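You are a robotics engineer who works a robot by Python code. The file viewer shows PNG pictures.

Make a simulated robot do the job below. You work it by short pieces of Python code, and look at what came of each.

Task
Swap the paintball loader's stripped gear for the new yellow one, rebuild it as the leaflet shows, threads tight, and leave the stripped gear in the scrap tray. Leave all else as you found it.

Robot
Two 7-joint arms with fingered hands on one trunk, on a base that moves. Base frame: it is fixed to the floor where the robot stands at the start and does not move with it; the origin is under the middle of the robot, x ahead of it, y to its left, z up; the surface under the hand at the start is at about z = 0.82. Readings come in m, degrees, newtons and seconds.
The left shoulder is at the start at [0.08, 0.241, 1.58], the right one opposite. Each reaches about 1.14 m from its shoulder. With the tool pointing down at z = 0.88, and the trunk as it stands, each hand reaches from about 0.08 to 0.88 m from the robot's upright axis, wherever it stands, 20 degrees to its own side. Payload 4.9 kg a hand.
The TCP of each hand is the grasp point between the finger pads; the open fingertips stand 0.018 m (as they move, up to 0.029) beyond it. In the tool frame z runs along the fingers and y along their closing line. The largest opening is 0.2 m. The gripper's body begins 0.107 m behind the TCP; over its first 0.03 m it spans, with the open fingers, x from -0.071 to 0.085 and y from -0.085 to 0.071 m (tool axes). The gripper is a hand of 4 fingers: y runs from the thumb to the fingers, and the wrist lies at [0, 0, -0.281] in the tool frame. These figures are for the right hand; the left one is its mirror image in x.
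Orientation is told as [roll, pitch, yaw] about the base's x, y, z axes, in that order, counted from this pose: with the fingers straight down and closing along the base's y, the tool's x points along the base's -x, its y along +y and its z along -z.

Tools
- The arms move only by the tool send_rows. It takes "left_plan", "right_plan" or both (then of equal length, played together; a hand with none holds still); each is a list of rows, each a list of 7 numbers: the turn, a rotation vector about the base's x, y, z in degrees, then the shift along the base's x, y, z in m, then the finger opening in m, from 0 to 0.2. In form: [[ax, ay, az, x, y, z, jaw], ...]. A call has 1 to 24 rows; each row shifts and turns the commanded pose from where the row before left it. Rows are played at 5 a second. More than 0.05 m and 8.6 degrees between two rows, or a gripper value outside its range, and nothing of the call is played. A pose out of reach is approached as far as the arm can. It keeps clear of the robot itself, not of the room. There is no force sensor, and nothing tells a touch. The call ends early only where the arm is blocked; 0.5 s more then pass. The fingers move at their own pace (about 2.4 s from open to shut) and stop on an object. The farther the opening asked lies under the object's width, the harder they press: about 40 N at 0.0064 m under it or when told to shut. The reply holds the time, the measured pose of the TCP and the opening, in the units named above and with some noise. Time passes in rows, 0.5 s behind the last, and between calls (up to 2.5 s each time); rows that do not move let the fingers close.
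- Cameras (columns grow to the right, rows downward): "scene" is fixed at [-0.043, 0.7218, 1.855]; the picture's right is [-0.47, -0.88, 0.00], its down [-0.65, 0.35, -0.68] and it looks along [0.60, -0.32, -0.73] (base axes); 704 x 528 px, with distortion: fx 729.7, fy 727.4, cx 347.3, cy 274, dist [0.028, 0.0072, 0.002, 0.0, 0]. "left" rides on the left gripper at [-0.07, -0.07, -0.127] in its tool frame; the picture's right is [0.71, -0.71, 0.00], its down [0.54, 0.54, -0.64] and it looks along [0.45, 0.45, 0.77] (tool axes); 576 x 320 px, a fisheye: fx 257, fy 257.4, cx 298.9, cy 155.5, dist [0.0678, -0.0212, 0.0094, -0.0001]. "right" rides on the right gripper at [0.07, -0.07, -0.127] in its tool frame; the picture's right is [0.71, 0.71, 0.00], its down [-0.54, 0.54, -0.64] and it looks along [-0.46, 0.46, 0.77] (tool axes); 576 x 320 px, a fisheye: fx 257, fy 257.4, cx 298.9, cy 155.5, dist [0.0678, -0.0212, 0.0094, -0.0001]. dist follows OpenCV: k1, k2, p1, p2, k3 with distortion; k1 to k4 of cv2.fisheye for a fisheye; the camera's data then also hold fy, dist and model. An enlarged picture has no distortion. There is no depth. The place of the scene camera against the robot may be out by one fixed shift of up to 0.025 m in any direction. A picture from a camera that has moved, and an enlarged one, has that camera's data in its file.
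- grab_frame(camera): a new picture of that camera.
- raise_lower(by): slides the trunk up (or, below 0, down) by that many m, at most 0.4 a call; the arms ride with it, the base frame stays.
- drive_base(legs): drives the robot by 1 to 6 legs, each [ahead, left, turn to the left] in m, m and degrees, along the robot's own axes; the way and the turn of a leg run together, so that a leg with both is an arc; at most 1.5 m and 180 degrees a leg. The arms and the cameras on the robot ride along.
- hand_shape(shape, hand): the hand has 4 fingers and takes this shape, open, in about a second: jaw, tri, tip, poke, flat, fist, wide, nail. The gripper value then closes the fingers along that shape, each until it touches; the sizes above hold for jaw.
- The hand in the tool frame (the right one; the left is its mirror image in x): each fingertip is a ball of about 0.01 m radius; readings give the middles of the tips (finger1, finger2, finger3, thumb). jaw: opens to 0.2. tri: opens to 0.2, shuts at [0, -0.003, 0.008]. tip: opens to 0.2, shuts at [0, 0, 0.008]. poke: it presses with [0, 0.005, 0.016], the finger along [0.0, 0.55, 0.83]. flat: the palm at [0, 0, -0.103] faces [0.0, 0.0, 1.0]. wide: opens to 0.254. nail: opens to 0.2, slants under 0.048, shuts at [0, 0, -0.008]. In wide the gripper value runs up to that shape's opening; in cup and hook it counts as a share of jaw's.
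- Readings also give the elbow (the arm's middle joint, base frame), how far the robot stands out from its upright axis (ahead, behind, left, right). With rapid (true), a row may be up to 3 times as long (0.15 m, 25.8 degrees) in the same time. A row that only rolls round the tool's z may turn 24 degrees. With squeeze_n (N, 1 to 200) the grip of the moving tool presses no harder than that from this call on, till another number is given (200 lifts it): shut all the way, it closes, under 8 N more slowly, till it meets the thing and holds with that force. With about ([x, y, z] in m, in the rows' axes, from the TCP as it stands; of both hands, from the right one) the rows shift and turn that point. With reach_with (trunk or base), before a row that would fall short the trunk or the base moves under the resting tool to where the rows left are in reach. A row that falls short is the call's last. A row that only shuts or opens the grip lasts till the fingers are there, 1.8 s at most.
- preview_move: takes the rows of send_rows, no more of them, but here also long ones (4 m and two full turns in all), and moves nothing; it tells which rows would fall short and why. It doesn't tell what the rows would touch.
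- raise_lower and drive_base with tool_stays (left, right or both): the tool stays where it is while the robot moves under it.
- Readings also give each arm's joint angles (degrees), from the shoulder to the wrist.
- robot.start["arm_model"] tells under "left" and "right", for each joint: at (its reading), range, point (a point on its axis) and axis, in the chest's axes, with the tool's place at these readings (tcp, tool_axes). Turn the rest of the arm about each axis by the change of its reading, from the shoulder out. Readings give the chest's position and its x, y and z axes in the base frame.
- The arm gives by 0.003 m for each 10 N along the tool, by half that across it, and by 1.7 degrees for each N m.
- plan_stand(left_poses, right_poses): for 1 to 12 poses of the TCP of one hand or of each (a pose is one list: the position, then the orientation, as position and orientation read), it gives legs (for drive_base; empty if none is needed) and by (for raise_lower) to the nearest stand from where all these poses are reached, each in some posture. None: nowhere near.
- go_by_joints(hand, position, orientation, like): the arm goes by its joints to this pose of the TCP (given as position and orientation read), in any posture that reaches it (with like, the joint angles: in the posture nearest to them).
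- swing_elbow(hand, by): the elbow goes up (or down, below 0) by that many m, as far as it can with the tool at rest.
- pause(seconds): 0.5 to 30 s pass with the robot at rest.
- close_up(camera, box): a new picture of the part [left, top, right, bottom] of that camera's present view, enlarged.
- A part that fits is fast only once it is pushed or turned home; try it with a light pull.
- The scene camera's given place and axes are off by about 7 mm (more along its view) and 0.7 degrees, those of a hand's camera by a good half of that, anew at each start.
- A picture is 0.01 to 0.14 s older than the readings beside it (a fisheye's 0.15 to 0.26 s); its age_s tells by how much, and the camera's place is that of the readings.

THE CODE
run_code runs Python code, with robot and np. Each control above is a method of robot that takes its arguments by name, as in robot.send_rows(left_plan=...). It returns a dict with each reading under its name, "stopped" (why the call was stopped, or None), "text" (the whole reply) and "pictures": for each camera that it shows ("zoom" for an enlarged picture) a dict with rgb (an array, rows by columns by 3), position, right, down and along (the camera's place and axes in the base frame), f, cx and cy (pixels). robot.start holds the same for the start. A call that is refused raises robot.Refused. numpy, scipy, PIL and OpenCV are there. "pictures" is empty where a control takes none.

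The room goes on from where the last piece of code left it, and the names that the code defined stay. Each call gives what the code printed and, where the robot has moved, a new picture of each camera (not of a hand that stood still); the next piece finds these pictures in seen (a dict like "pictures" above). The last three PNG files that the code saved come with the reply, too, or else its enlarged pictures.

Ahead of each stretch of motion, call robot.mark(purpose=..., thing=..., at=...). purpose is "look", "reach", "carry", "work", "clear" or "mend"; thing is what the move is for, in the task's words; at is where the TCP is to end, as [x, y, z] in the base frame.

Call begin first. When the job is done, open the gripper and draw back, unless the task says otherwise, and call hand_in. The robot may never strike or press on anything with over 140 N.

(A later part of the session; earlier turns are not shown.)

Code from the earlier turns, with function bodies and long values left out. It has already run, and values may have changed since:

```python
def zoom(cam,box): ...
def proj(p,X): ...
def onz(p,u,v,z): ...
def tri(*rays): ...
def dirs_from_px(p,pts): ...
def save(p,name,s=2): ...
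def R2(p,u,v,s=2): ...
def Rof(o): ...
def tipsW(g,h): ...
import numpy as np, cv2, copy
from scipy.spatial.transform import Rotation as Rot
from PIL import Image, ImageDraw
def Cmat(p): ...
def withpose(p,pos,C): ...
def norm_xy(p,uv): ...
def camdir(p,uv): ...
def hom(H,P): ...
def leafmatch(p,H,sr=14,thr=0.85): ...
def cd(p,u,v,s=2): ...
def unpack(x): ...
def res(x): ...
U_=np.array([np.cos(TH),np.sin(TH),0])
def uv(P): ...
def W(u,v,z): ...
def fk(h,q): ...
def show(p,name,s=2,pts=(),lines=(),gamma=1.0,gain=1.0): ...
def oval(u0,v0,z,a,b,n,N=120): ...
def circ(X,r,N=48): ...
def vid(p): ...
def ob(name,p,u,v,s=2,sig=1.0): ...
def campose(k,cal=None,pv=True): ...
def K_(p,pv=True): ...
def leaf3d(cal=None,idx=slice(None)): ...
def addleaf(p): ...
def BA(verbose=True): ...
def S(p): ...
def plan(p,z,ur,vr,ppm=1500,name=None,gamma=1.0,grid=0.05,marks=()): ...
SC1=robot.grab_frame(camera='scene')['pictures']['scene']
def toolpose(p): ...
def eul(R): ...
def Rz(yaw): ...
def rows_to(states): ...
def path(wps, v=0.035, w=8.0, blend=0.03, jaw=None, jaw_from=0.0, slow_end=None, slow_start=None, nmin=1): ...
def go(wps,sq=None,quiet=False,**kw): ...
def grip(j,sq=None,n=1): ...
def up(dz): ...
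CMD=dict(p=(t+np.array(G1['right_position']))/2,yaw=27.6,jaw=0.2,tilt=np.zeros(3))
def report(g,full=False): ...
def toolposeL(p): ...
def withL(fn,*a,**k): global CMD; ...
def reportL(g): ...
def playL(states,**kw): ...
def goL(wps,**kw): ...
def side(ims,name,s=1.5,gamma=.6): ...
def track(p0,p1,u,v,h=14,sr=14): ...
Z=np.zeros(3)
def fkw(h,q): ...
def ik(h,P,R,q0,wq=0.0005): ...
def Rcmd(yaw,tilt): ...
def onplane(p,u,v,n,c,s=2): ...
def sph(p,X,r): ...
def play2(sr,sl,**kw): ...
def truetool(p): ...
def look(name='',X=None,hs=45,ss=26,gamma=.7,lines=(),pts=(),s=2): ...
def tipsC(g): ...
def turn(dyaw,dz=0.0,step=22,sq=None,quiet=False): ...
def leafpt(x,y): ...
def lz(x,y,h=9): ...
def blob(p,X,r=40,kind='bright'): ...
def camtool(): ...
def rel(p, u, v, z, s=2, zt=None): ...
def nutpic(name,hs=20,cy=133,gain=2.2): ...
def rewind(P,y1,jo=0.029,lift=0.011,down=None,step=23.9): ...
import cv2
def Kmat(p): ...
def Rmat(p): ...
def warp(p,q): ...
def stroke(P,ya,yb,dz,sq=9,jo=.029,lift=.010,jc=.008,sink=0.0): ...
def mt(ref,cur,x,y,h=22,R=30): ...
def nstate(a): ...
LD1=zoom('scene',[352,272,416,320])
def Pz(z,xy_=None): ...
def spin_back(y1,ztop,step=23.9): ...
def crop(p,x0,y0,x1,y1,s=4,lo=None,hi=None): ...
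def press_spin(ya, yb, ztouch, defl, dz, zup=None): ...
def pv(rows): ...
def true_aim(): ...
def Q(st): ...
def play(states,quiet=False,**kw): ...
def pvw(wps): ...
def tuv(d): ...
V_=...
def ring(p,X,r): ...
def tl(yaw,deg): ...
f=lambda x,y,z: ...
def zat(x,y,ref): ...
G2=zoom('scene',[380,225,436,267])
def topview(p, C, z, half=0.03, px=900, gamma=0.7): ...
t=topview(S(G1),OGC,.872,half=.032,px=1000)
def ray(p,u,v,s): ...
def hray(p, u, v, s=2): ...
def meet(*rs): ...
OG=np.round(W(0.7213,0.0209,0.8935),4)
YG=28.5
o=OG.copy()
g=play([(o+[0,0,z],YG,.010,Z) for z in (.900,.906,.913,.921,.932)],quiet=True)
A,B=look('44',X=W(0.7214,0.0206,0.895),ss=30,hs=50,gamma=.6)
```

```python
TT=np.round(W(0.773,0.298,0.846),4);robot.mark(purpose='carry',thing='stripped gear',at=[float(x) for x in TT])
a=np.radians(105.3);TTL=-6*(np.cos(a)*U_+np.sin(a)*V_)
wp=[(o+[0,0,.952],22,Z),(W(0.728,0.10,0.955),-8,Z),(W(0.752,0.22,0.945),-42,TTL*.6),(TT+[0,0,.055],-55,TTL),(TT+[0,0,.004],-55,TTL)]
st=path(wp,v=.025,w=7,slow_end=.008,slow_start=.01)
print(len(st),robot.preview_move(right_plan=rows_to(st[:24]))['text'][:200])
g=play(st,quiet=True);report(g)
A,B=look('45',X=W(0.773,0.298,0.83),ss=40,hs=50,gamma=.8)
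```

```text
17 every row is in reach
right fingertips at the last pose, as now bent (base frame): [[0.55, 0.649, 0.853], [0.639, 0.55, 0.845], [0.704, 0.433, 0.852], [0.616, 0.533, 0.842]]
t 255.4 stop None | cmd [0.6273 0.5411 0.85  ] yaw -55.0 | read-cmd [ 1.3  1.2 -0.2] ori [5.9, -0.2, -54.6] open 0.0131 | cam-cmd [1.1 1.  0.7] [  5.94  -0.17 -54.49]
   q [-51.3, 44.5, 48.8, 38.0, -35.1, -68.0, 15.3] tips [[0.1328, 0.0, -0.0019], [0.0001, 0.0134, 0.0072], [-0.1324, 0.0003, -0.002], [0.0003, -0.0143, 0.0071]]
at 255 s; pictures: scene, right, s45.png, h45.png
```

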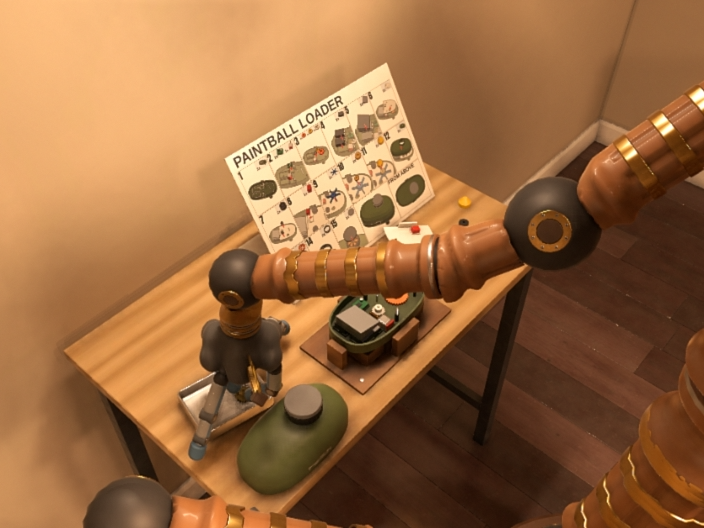

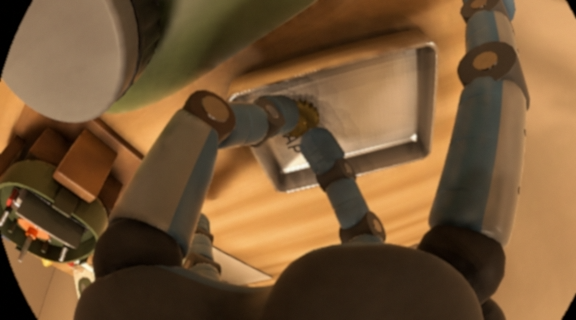

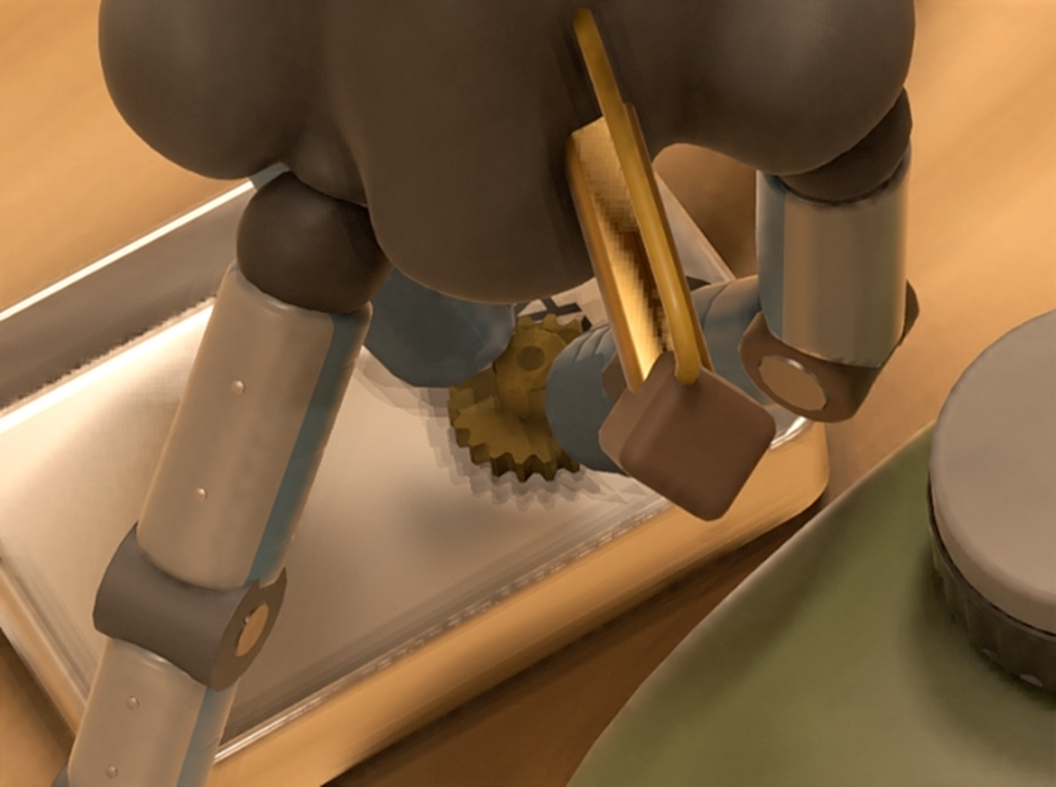

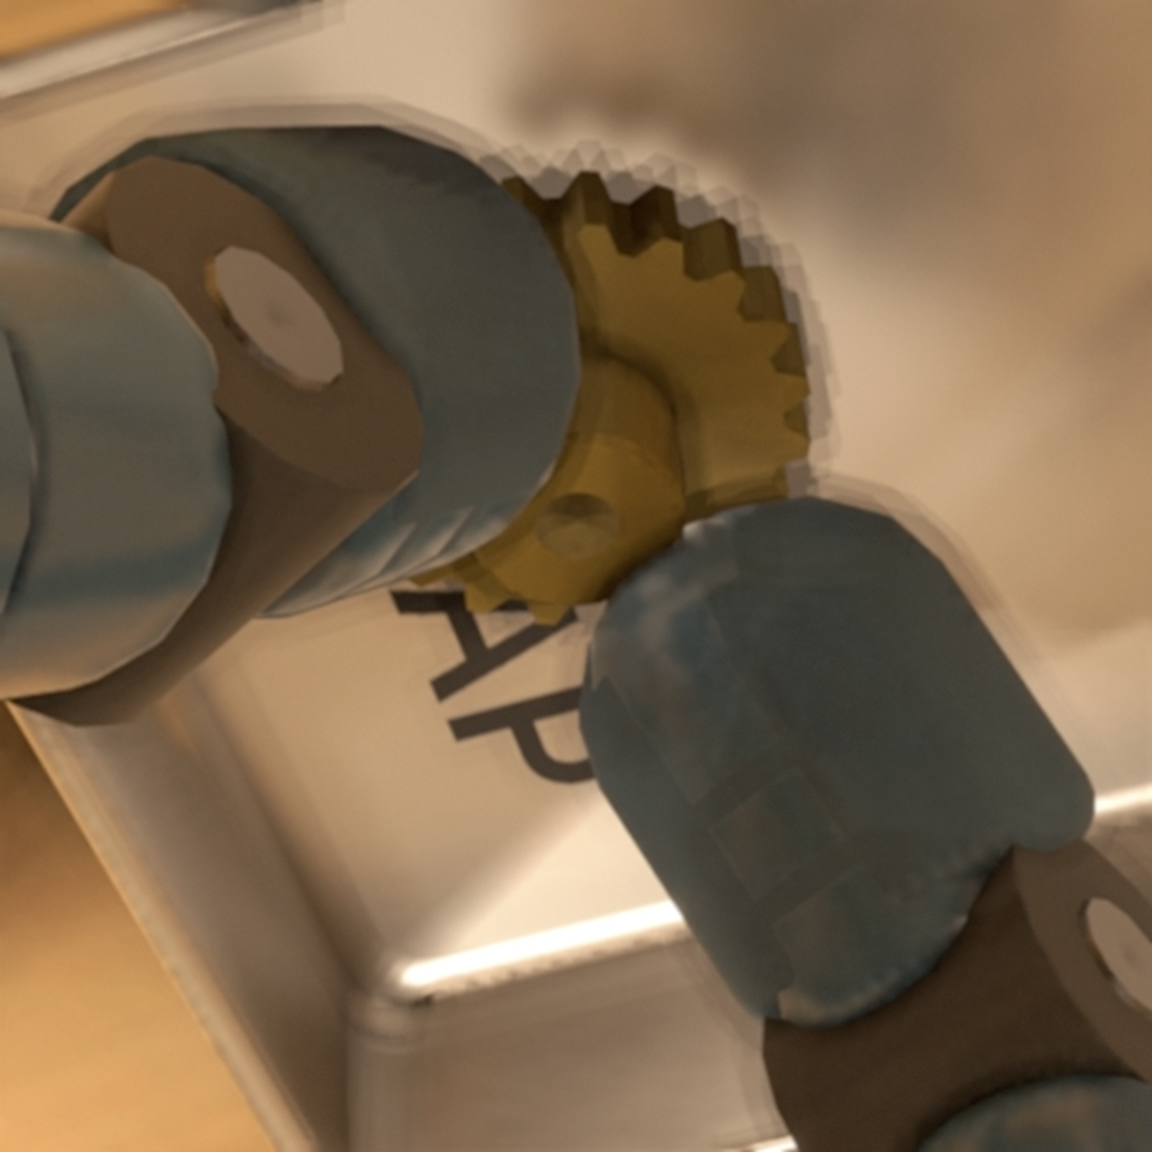

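```python
g=play([(TT-[0,0,.001],-55,.010,TTL),(TT-[0,0,.001],-55,.019,TTL)],quiet=True);report(g)
L=S(G2);NG=onz(L,706/2,461/2,.8313);print(uv(NG))
t=topview(L,NG,.8232,half=.025,px=900);cv2.drawMarker(t,(450,450),(255,0,255));Image.fromarray(t).save('tv.png')
B=zoom('right',[249,85,349,185]);show(K_(B),'h46.png',s=1.2,gamma=.8)
```

```text
t 257.4 stop None | cmd [0.6273 0.5411 0.845 ] yaw -55.0 | read-cmd [-0.1  1.4  0.3] ori [5.8, -0.3, -54.5] open 0.0197 | cam-cmd [ 1.4 -0.6  1. ] [  5.91  -0.22 -54.54]
   q [-50.8, 44.6, 48.6, 36.9, -35.2, -67.1, 15.6] tips [[0.1328, 0.0, -0.0019], [0.0002, 0.0172, 0.0069], [-0.1324, 0.0003, -0.002], [-0.0001, -0.0191, 0.0084]]
Traceback (most recent call last):
  File "code140", line 3, in <module>
    L=S(G2);NG=onz(L,706/2,461/2,.8313);print(uv(NG))
               ~~~^^^^^^^^^^^^^^^^^^^^^
  File "code2", line 24, in onz
    o,d=ray(p,u,v); return o+d*(z-o[2])/d[2]
        ~~~^^^^^^^
TypeError: ray() missing 1 required positional argument: 's'
at 257 s; pictures: scene, right
```

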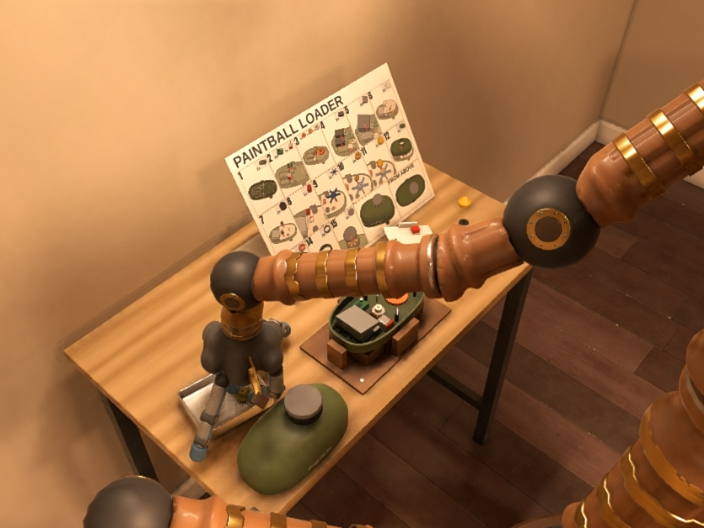

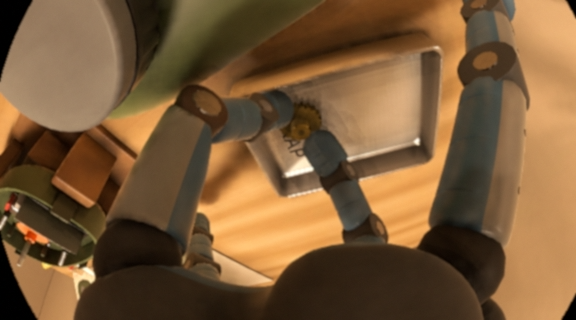

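```python
def ray(p,u,v,s=1):
    d=Rmat(p).T@np.array([((u+.5)/s-.5-p['cx'])/p['f'],((v+.5)/s-.5-p['cy'])/p['f'],1]);return np.array(p['position'],float),d/np.linalg.norm(d)
print(uv(onz(S(LD1),292/2,324/2,0.901)))
L=S(G2);NG=onz(L,706/2,461/2,.8313);print(uv(NG))
t=topview(L,NG,.8232,half=.025,px=900);cv2.drawMarker(t,(450,450),(255,0,255));Image.fromarray(t).save('tv.png')
B=zoom('right',[249,85,349,185]);show(K_(B),'h46.png',s=1.2,gamma=.8)
```

```text
[0.7393 0.0322 0.901 ]
[ 0.7927 -0.1611  0.8313]
at 258 s; pictures: tv.png, h46.png
```

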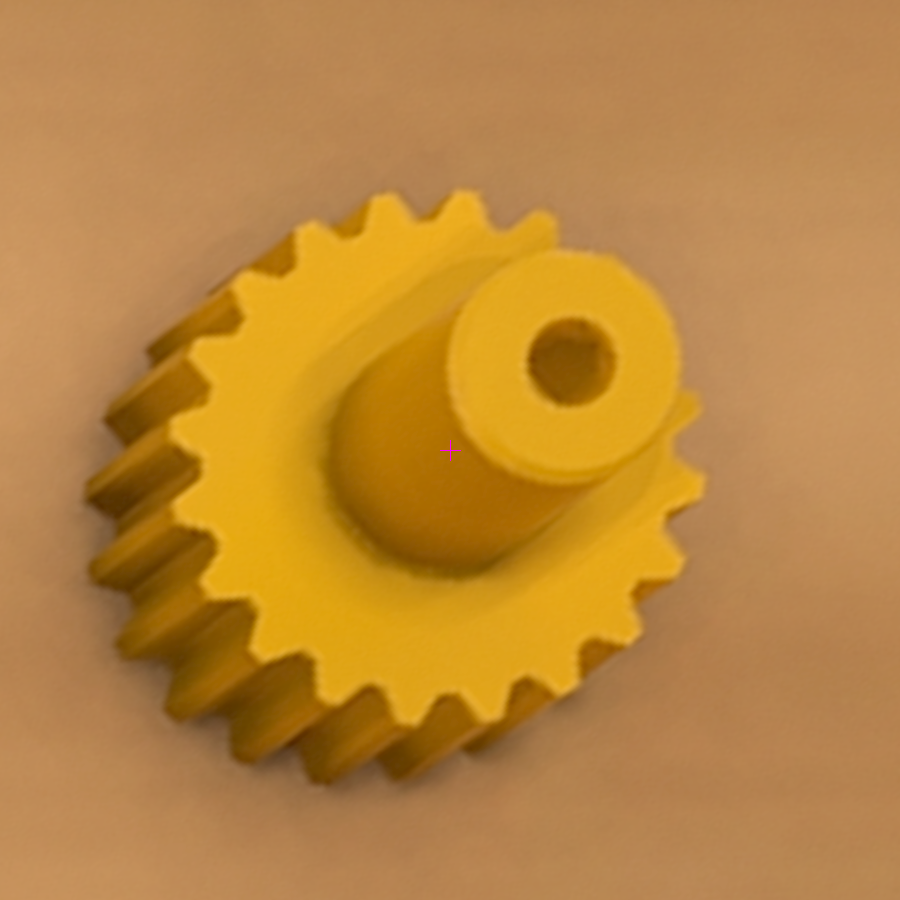

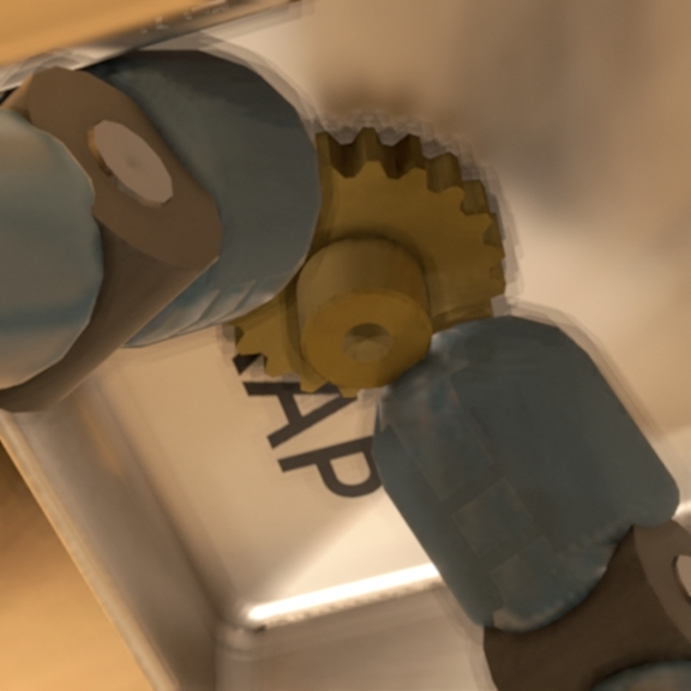

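```python
YP=-75.2;NGP=np.round(W(0.7922,-0.1603,0.843),4);robot.mark(purpose='reach',thing='new yellow gear',at=[float(x) for x in NGP])
wp=[(TT+[0,0,.06],-56,TTL),(W(0.765,0.21,0.955),-62,TTL*.4),(W(0.775,-0.06,0.955),-73,Z),(NGP+[0,0,.07],YP,Z),(NGP+[0,0,.022],YP,Z)]
st=path(wp,v=.04,w=8,slow_end=.008,slow_start=.012)
print(len(st),robot.preview_move(right_plan=rows_to(st[:24]))['text'][:100])
g=play(st,quiet=True);report(g)
A,B=look('47',X=W(0.7922,-0.1603,0.835),ss=24,hs=50,gamma=.8)
```

```text
18 every row is in reach
right fingertips at the last pose, as now bent (base frame): [[0.765, 0.245, 0
t 262.0 stop None | cmd [0.7999 0.1161 0.865 ] yaw -75.2 | read-cmd [-0.6 -1.3  1.3] ori [-0.3, 0.1, -74.8] open 0.0187 | cam-cmd [ 0.8 -0.2  2.2] [ -0.17   0.13 -74.86]
   q [-40.9, 25.1, 66.3, 80.1, -22.7, -90.7, -11.0] tips [[0.1459, -0.0007, -0.0133], [0.0002, 0.0192, 0.0079], [-0.1435, -0.0003, -0.0103], [-0.0001, -0.0191, 0.0084]]
at 262 s; pictures: scene, right, s47.png, h47.png
```

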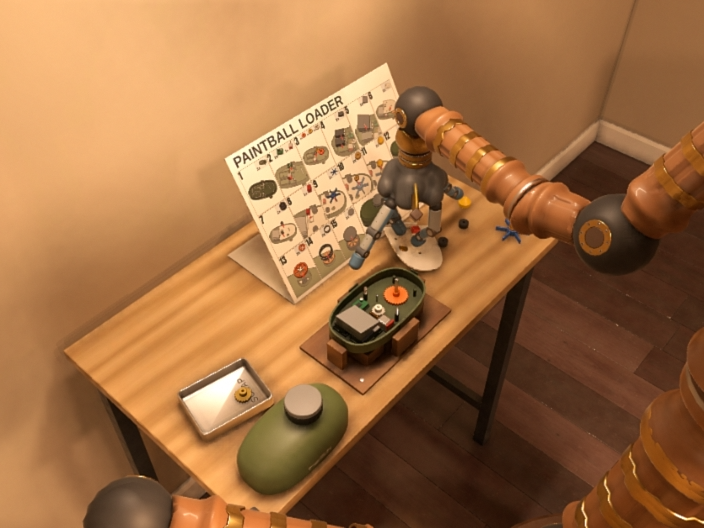

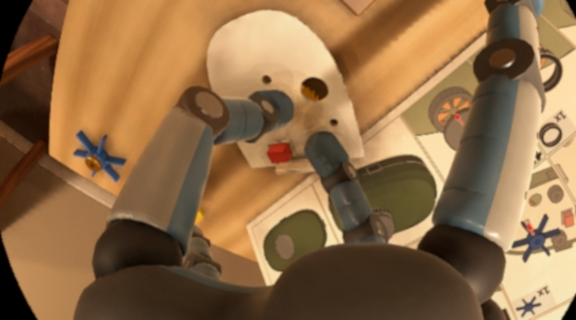

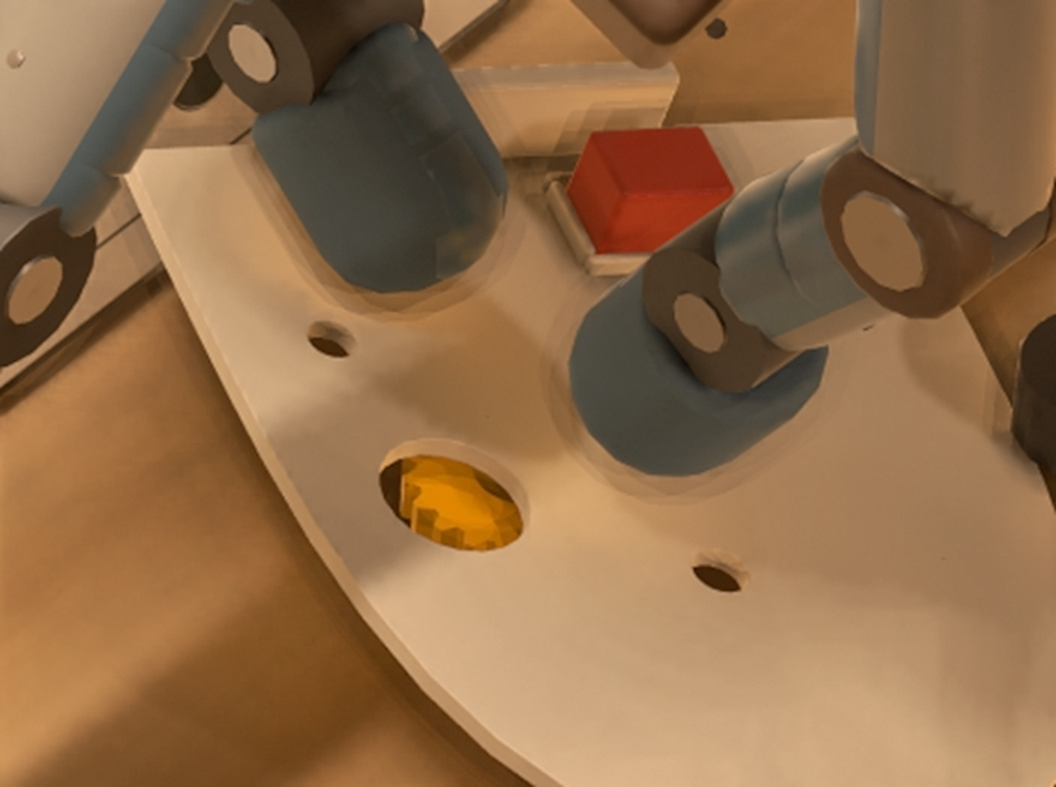

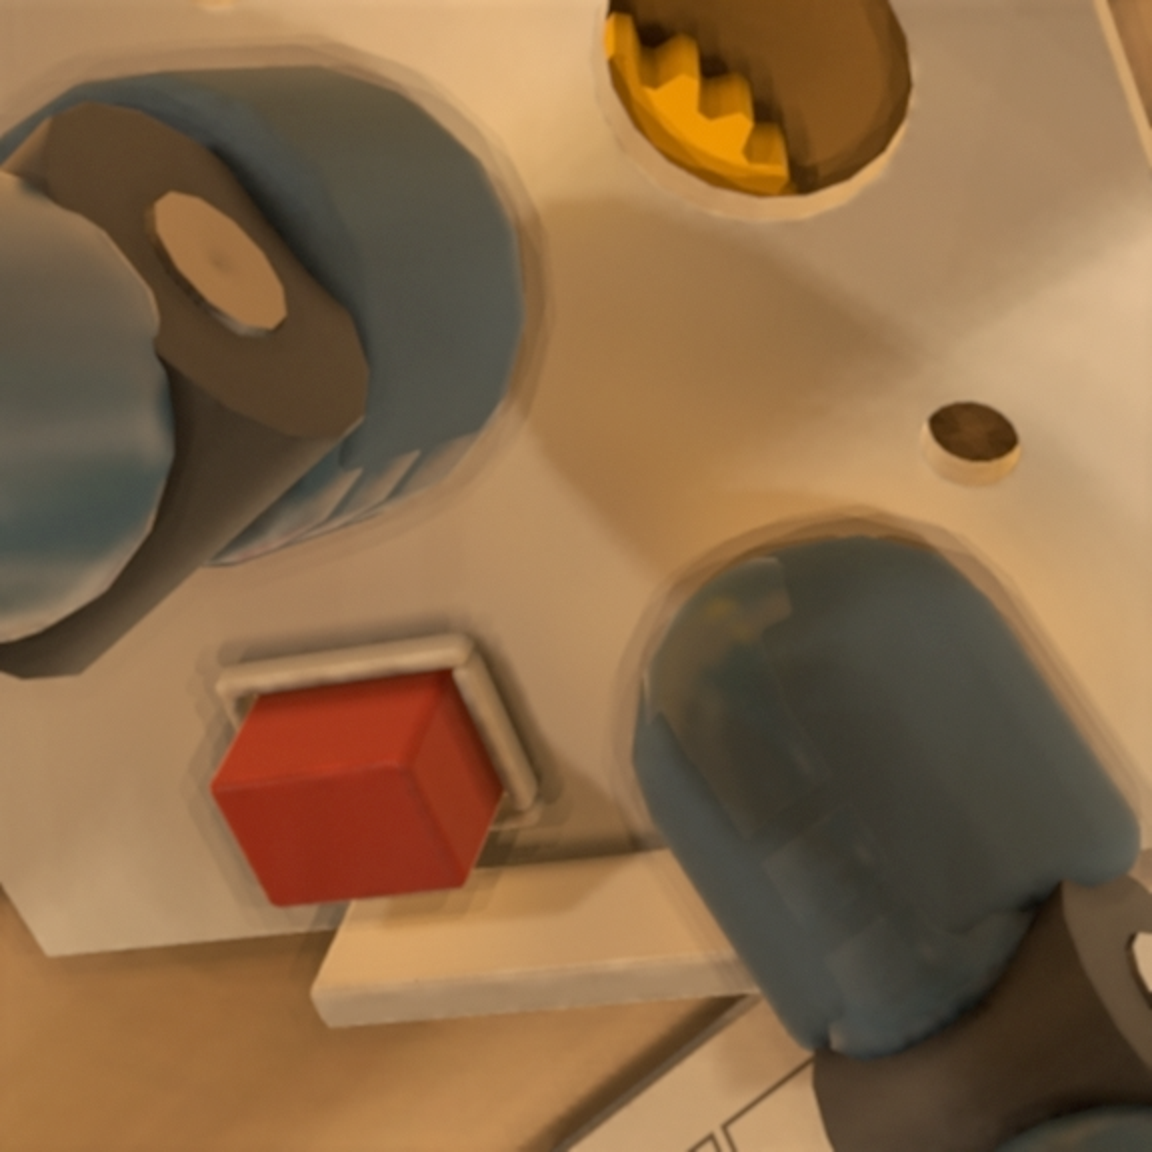

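```python
SC2=robot.grab_frame(camera='scene')['pictures']['scene']
M1=zoom('scene',[370,195,490,285]);show(S(M1),'m1.png',s=2,gamma=.8)
M2=zoom('right',[195,0,385,190]);show(K_(M2),'m2.png',s=2,gamma=.8)
for x,y in ((262,188),(396,75),(283,232),(300,270),(402,148)):
    print((x,y),mt(SC1,SC2,x*1.5,y*1.5,h=10,R=6).round(2))
```

```text
(262, 188) [-0.05 -0.15  1.  ]
(396, 75) [-0.06  0.02  1.  ]
(283, 232) [-0.08 -0.43  0.56]
(300, 270) [-5.99  9.    0.8 ]
(402, 148) [-9.    5.32  0.58]
at 262 s; pictures: m1.png, m2.png
```

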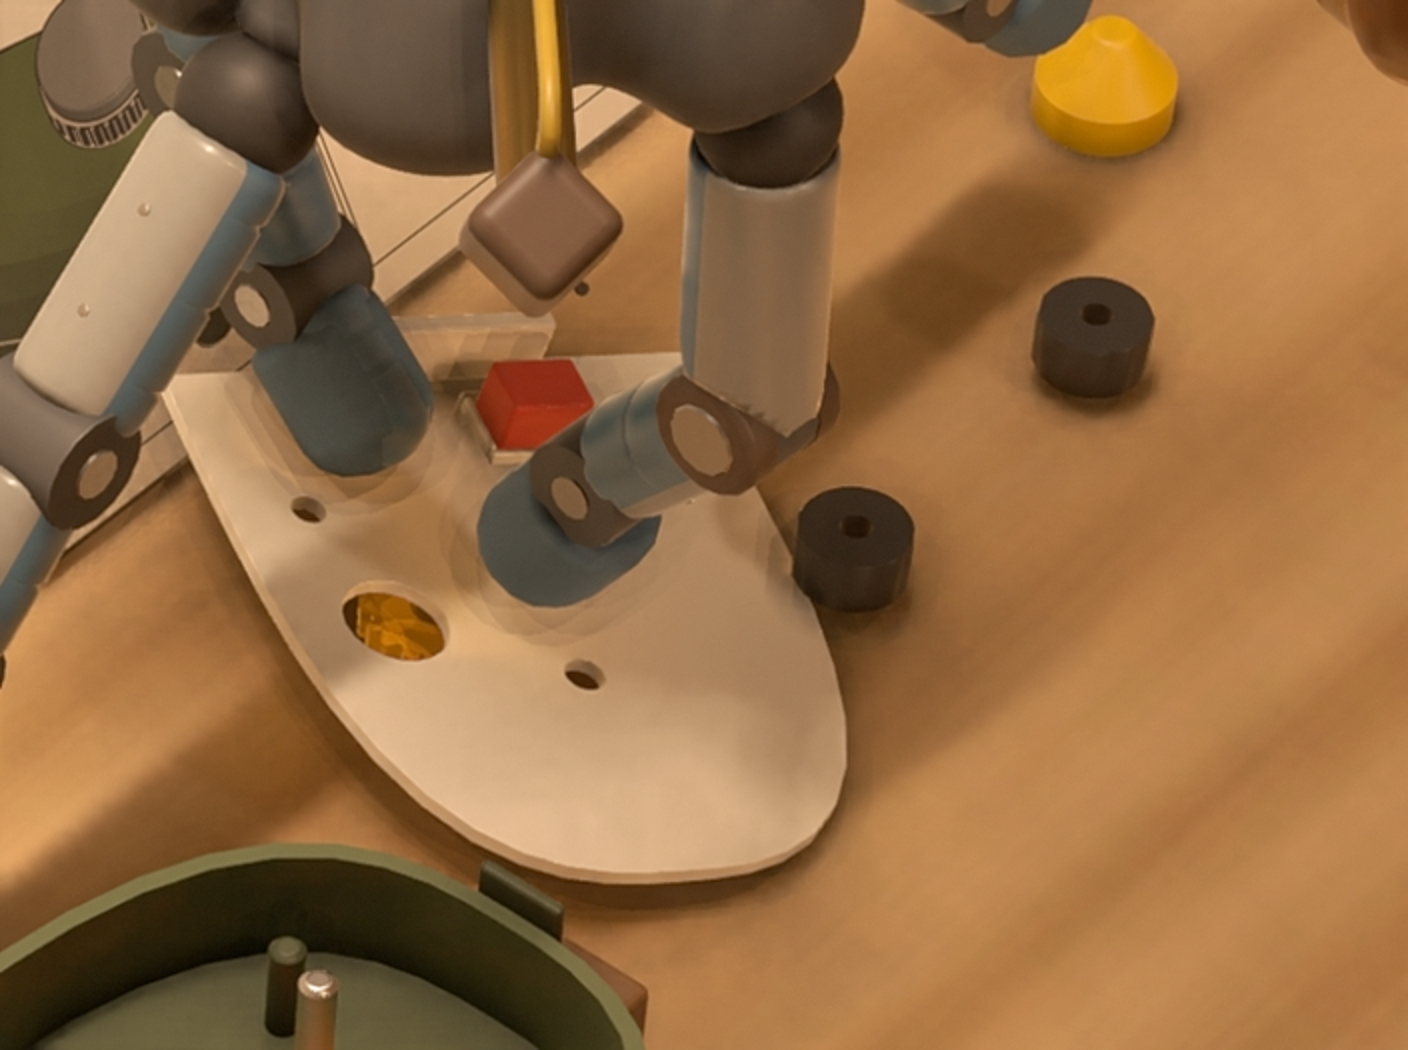

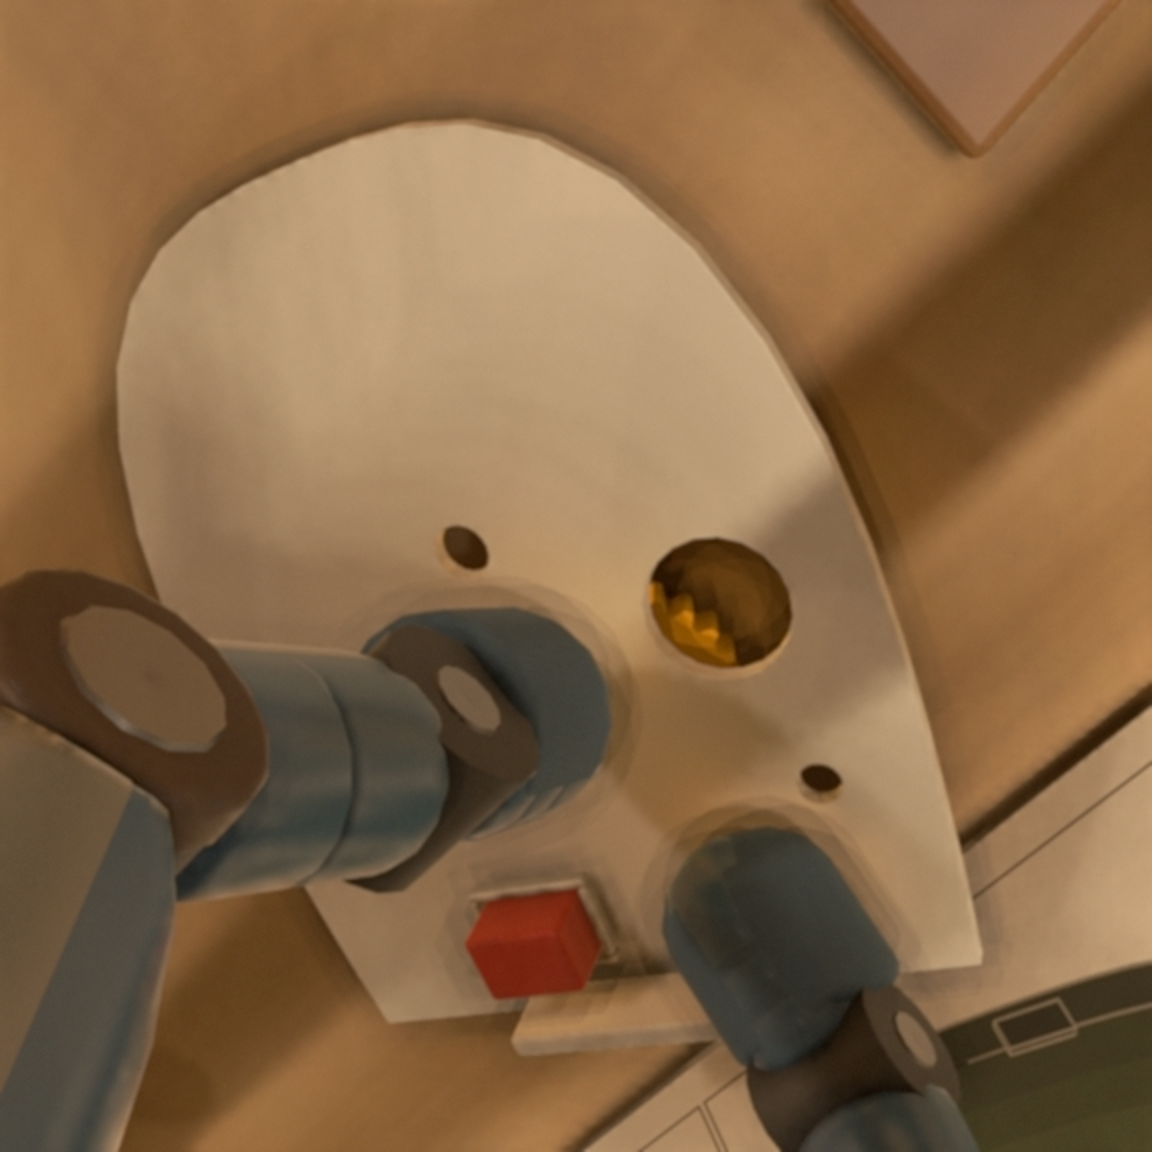

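```python
from scipy.optimize import least_squares
DM={'hf':(35.8,-30.6,0),'hn':(-35.7,-30.7,0),'hs':(0.2,-72.5,0),'big':(-29.6,-57.9,0),'cf':(50.5,2.75,0),'cn':(-50.5,2.75,0),
    'bff':(19.45,-20.2,12),'bnf':(4.25,-20.3,12),'bnb':(4.1,-9.15,12),'bfb':(19.2,-8.85,12),'rfb':(19.4,1.75,12.7),'rf':(19.4,0,12.7),'rn':(-19.4,0,12.7)}
DM={k:np.array(v)/1000 for k,v in DM.items()};RT=np.array([U_,V_,[0,0,1]]).T
def fitpose(obs,model,x0):
    def res(x):
        R=RT@Rot.from_rotvec(np.radians(x[3:])).as_matrix();t=W(*x[:3]);return np.concatenate([(np.eye(3)-np.outer(d,d))@(t+R@model[k]-o)*1000 for k,(o,d) in obs])
    r=least_squares(res,x0,x_scale=[.001]*3+[1]*3);e=np.linalg.norm(r.fun.reshape(-1,3),axis=1)
    return r.x,RT@Rot.from_rotvec(np.radians(r.x[3:])).as_matrix(),W(*r.x[:3]),e
L=S(M1)
obs=[(k,ray(L,*q,2)) for k,q in {'hn':(309,509),'big':(396,620),'hs':(585,675),'bnf':(503,401),'bff':(592,399),'bnb':(494,362),'bfb':(571,361),'rfb':(553,315)}.items()]
obs+=[(k,hray(M2,*q)) for k,q in {'hn':(820,781),'big':(718,606),'hs':(463,549),'cn':(981,962),'cf':(388,1022),'bff':(468,945),'bnf':(560,936),'bnb':(584,990),'bfb':(495,997)}.items()]
x,RD,tD,e=fitpose(obs,DM,[.82,-.19,.84,0,0,-135]);print(x,e.round(1))
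print('axes in table frame\n',RT.T@RD)
for k in ('cn','cf','rn','rf','big','hs','bff'):print(k,uv(tD+RD@DM[k]))
print('far end',uv(tD+RD@[0,-.128,0]))
```

```text
[   0.8202   -0.1903    0.8369   15.2776    5.7401 -119.456 ] [0.6 0.5 0.4 2.8 1.1 0.5 0.3 0.5 1.1 0.8 0.3 0.8 0.4 0.4 0.1 0.8 1.2]
axes in table frame
 [[-0.4843  0.8622 -0.1484]
 [-0.844  -0.5051 -0.1803]
 [-0.2304  0.0379  0.9724]]
cn [ 0.847  -0.149   0.8486]
cf [ 0.7981 -0.2343  0.8253]
rn [ 0.8277 -0.1762  0.8537]
rf [ 0.8089 -0.2089  0.8447]
big [ 0.7846 -0.136   0.8415]
hs [ 0.7576 -0.1538  0.8341]
bff [ 0.7916 -0.1986  0.8433]
far end [ 0.7098 -0.1256  0.832 ]
at 262 s; pictures: none, as the robot has not moved
```

```python
L=S(M1);print('leaflet foot',uv(onz(L,65/2,550/2,.817)),uv(onz(L,650/2,105/2,.817)),uv(onz(L,440/2,268/2,.817)))
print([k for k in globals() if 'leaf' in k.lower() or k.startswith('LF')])
def az(a): a=np.radians(a);return np.cos(a)*U_+np.sin(a)*V_
TR=7*az(-15);YR=-85.3
C=tD+RD@np.array([-.013,0,.0100]);print('ball mid',uv(C))
Rh=Rcmd(YR,TR);HR=np.round(C-Rh@[0,0,.009],4);print(HR,uv(HR))
for n,x in (('idle1',(.146,0,-.0125)),('idle3',(-.146,0,-.0125)),('f2',(0,.019,.008)),('th',(0,-.019,.008))):
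    q=uv(HR+Rh@np.array(x)-[0,0,.002]);print(n,q,'leaflet gap',round(((0.85+(q[2]-.817)*np.tan(np.radians(30)))-q[0])*.866-.012,4))
```

```text
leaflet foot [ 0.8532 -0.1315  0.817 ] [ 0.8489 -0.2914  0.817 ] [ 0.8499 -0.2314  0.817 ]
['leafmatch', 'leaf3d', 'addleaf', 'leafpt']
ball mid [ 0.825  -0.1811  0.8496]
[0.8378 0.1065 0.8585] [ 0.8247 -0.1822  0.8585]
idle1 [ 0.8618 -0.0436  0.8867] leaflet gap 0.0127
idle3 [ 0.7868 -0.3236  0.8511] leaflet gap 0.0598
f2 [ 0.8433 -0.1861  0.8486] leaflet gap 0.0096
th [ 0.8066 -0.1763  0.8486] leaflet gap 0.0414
at 262 s; pictures: none, as the robot has not moved
```

```python
robot.mark(purpose='mend',thing='deck',at=[float(x) for x in HR])
st=path([(CMD['p']+[0,0,.018],-78,TR*.3),(HR+[0,0,.025],YR,TR),(HR+[0,0,.014],YR,TR)],v=.015,w=5,blend=.012,slow_end=.006)
g=play(st,quiet=True);report(g)
A,B=look('48',X=C,ss=24,hs=50,gamma=.8)
```

```text
t 264.2 stop None | cmd [0.8378 0.1065 0.8725] yaw -85.3 | read-cmd [-0.1 -0.3 -0.2] ori [0.0, 7.0, -85.0] open 0.0187 | cam-cmd [ 1.4 -0.4  2.2] [ -0.18   6.98 -84.95]
   q [-33.3, 30.6, 69.2, 76.3, -21.3, -89.5, -9.4] tips [[0.1459, -0.0007, -0.0133], [0.0002, 0.0192, 0.0079], [-0.1435, -0.0003, -0.0103], [-0.0001, -0.0191, 0.0084]]
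at 264 s; pictures: scene, right, s48.png, h48.png
```

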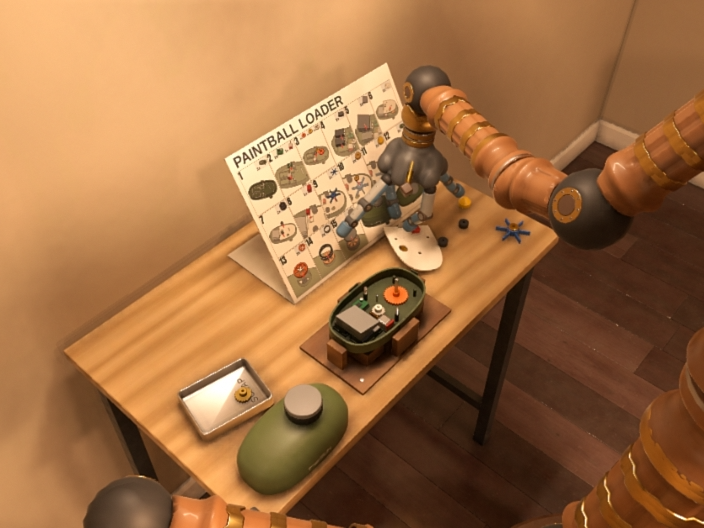

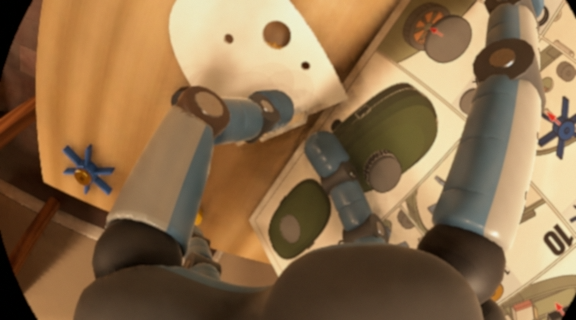

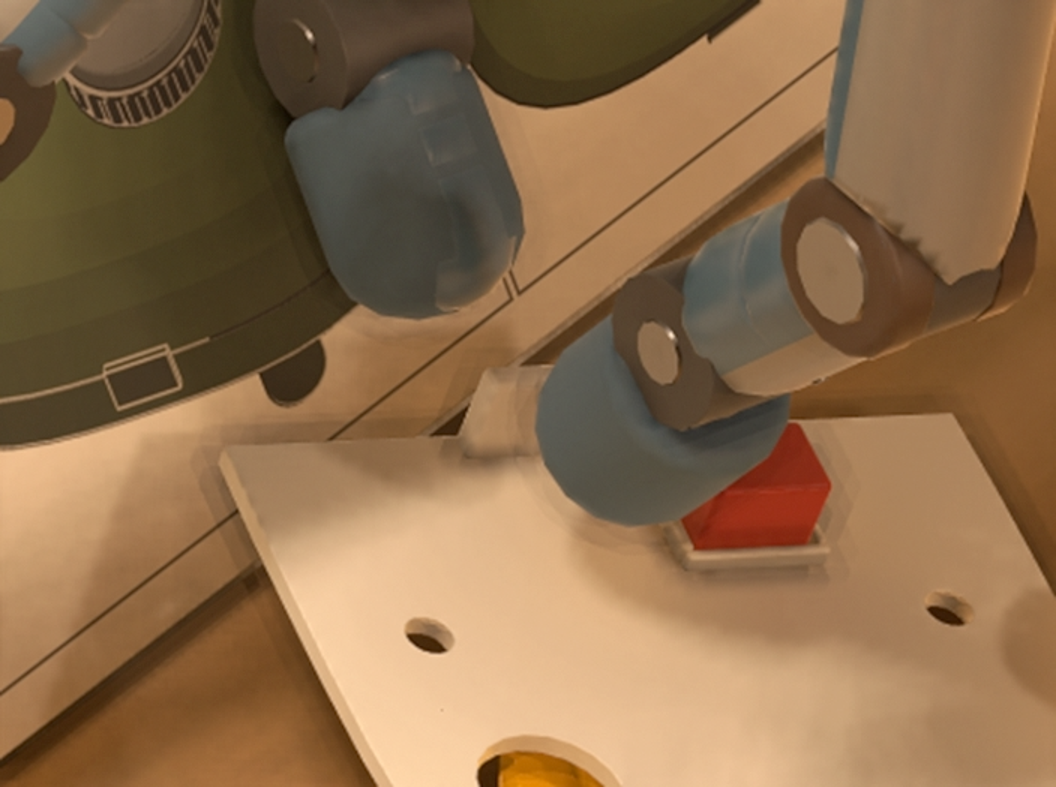

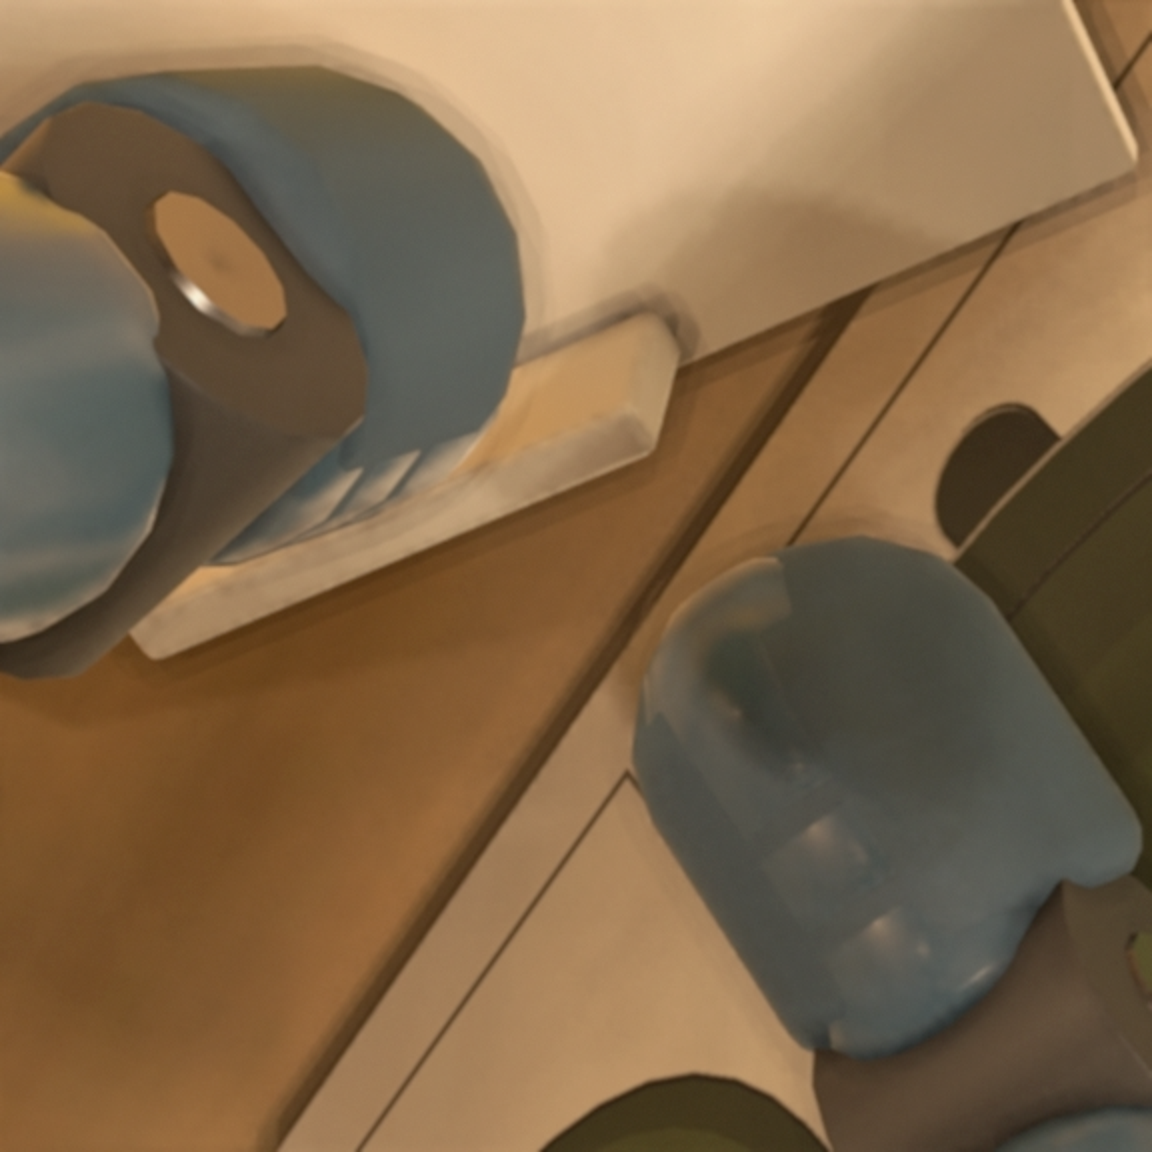

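```python
L=S(A)
obs2=obs+[(k,ray(L,*q,1.5)) for k,q in {'hn':(430,636),'hf':(950,608),'cn':(226,448),'cf':(950,414),'bff':(830,485),'bfb':(795,424)}.items()]
obs2+=[(k,hray(B,*q)) for k,q in {'rn':(642,432),'rf':(143,644),'cn':(1135,165)}.items()]
x,RD,tD,e=fitpose(obs2,DM,x);print(x,e.round(1))
for n,t in (('f2',(0,.019,.008)),('th',(0,-.019,.008)),('f2c',(0,.011,.008)),('thc',(0,-.011,.008))):
    print(n,(RD.T@(HR+Rh@np.array(t)-[0,0,.0018]-tD)*1000).round(1))
```

```text
Traceback (most recent call last):
  File "code147", line 5, in <module>
    x,RD,tD,e=fitpose(obs2,DM,x);print(x,e.round(1))
              ~~~~~~~^^^^^^^^^^^
  File "code144", line 9, in fitpose
    r=least_squares(res,x0,x_scale=[.001]*3+[1]*3);e=np.linalg.norm(r.fun.reshape(-1,3),axis=1)
ValueError: Inconsistent shapes between `x_scale` and `x0`.
at 264 s; pictures: none, as the robot has not moved
```

```python
xd,RD,tD,e=fitpose(obs2,DM,[.82,-.19,.837,15,5,-119]);print(xd,e.round(1))
for n,t in (('f2',(0,.019,.008)),('th',(0,-.019,.008)),('f2c',(0,.011,.008)),('thc',(0,-.011,.008))):
    print(n,(RD.T@(HR+Rh@np.array(t)-[0,0,.0018]-tD)*1000).round(1))
```

```text
[   0.8203   -0.1902    0.8372   15.9881    5.3291 -119.1562] [0.5 0.6 0.4 2.8 1.1 0.3 0.4 0.6 1.1 0.6 0.3 1.  0.1 0.5 0.1 0.9 1.3 0.3 0.3 0.6 0.9 0.3 0.2 0.5 0.2 1. ]
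f2 [-17.2  18.4   6.8]
th [ -7.9 -18.3  10.9]
f2c [-15.2  10.7   7.6]
thc [ -9.9 -10.5  10. ]
at 264 s; pictures: none, as the robot has not moved
```

```python
g=play([(HR+[0,0,.007],YR,.019,TR),(HR+[0,0,.002],YR,.019,TR),(HR,YR,.019,TR),(HR,YR,0.0,TR)],quiet=True,squeeze_n=22);report(g)
A,B=look('49',X=C,ss=30,hs=60,gamma=.8)
```

```text
t 266.1 stop None | cmd [0.8378 0.1065 0.8585] yaw -85.3 | read-cmd [-0.3  0.   0.1] ori [0.0, 7.0, -85.0] open 0.0009 | cam-cmd [1.2 0.1 1.5] [ -0.15   7.   -84.92]
   q [-32.6, 30.3, 69.0, 74.3, -21.1, -87.7, -9.3] tips [[0.1438, 0.0006, -0.0107], [0.0002, 0.009, 0.0077], [-0.1398, 0.0009, -0.0079], [-0.0003, -0.0096, 0.0081]]
at 266 s; pictures: scene, right, s49.png, h49.png
```

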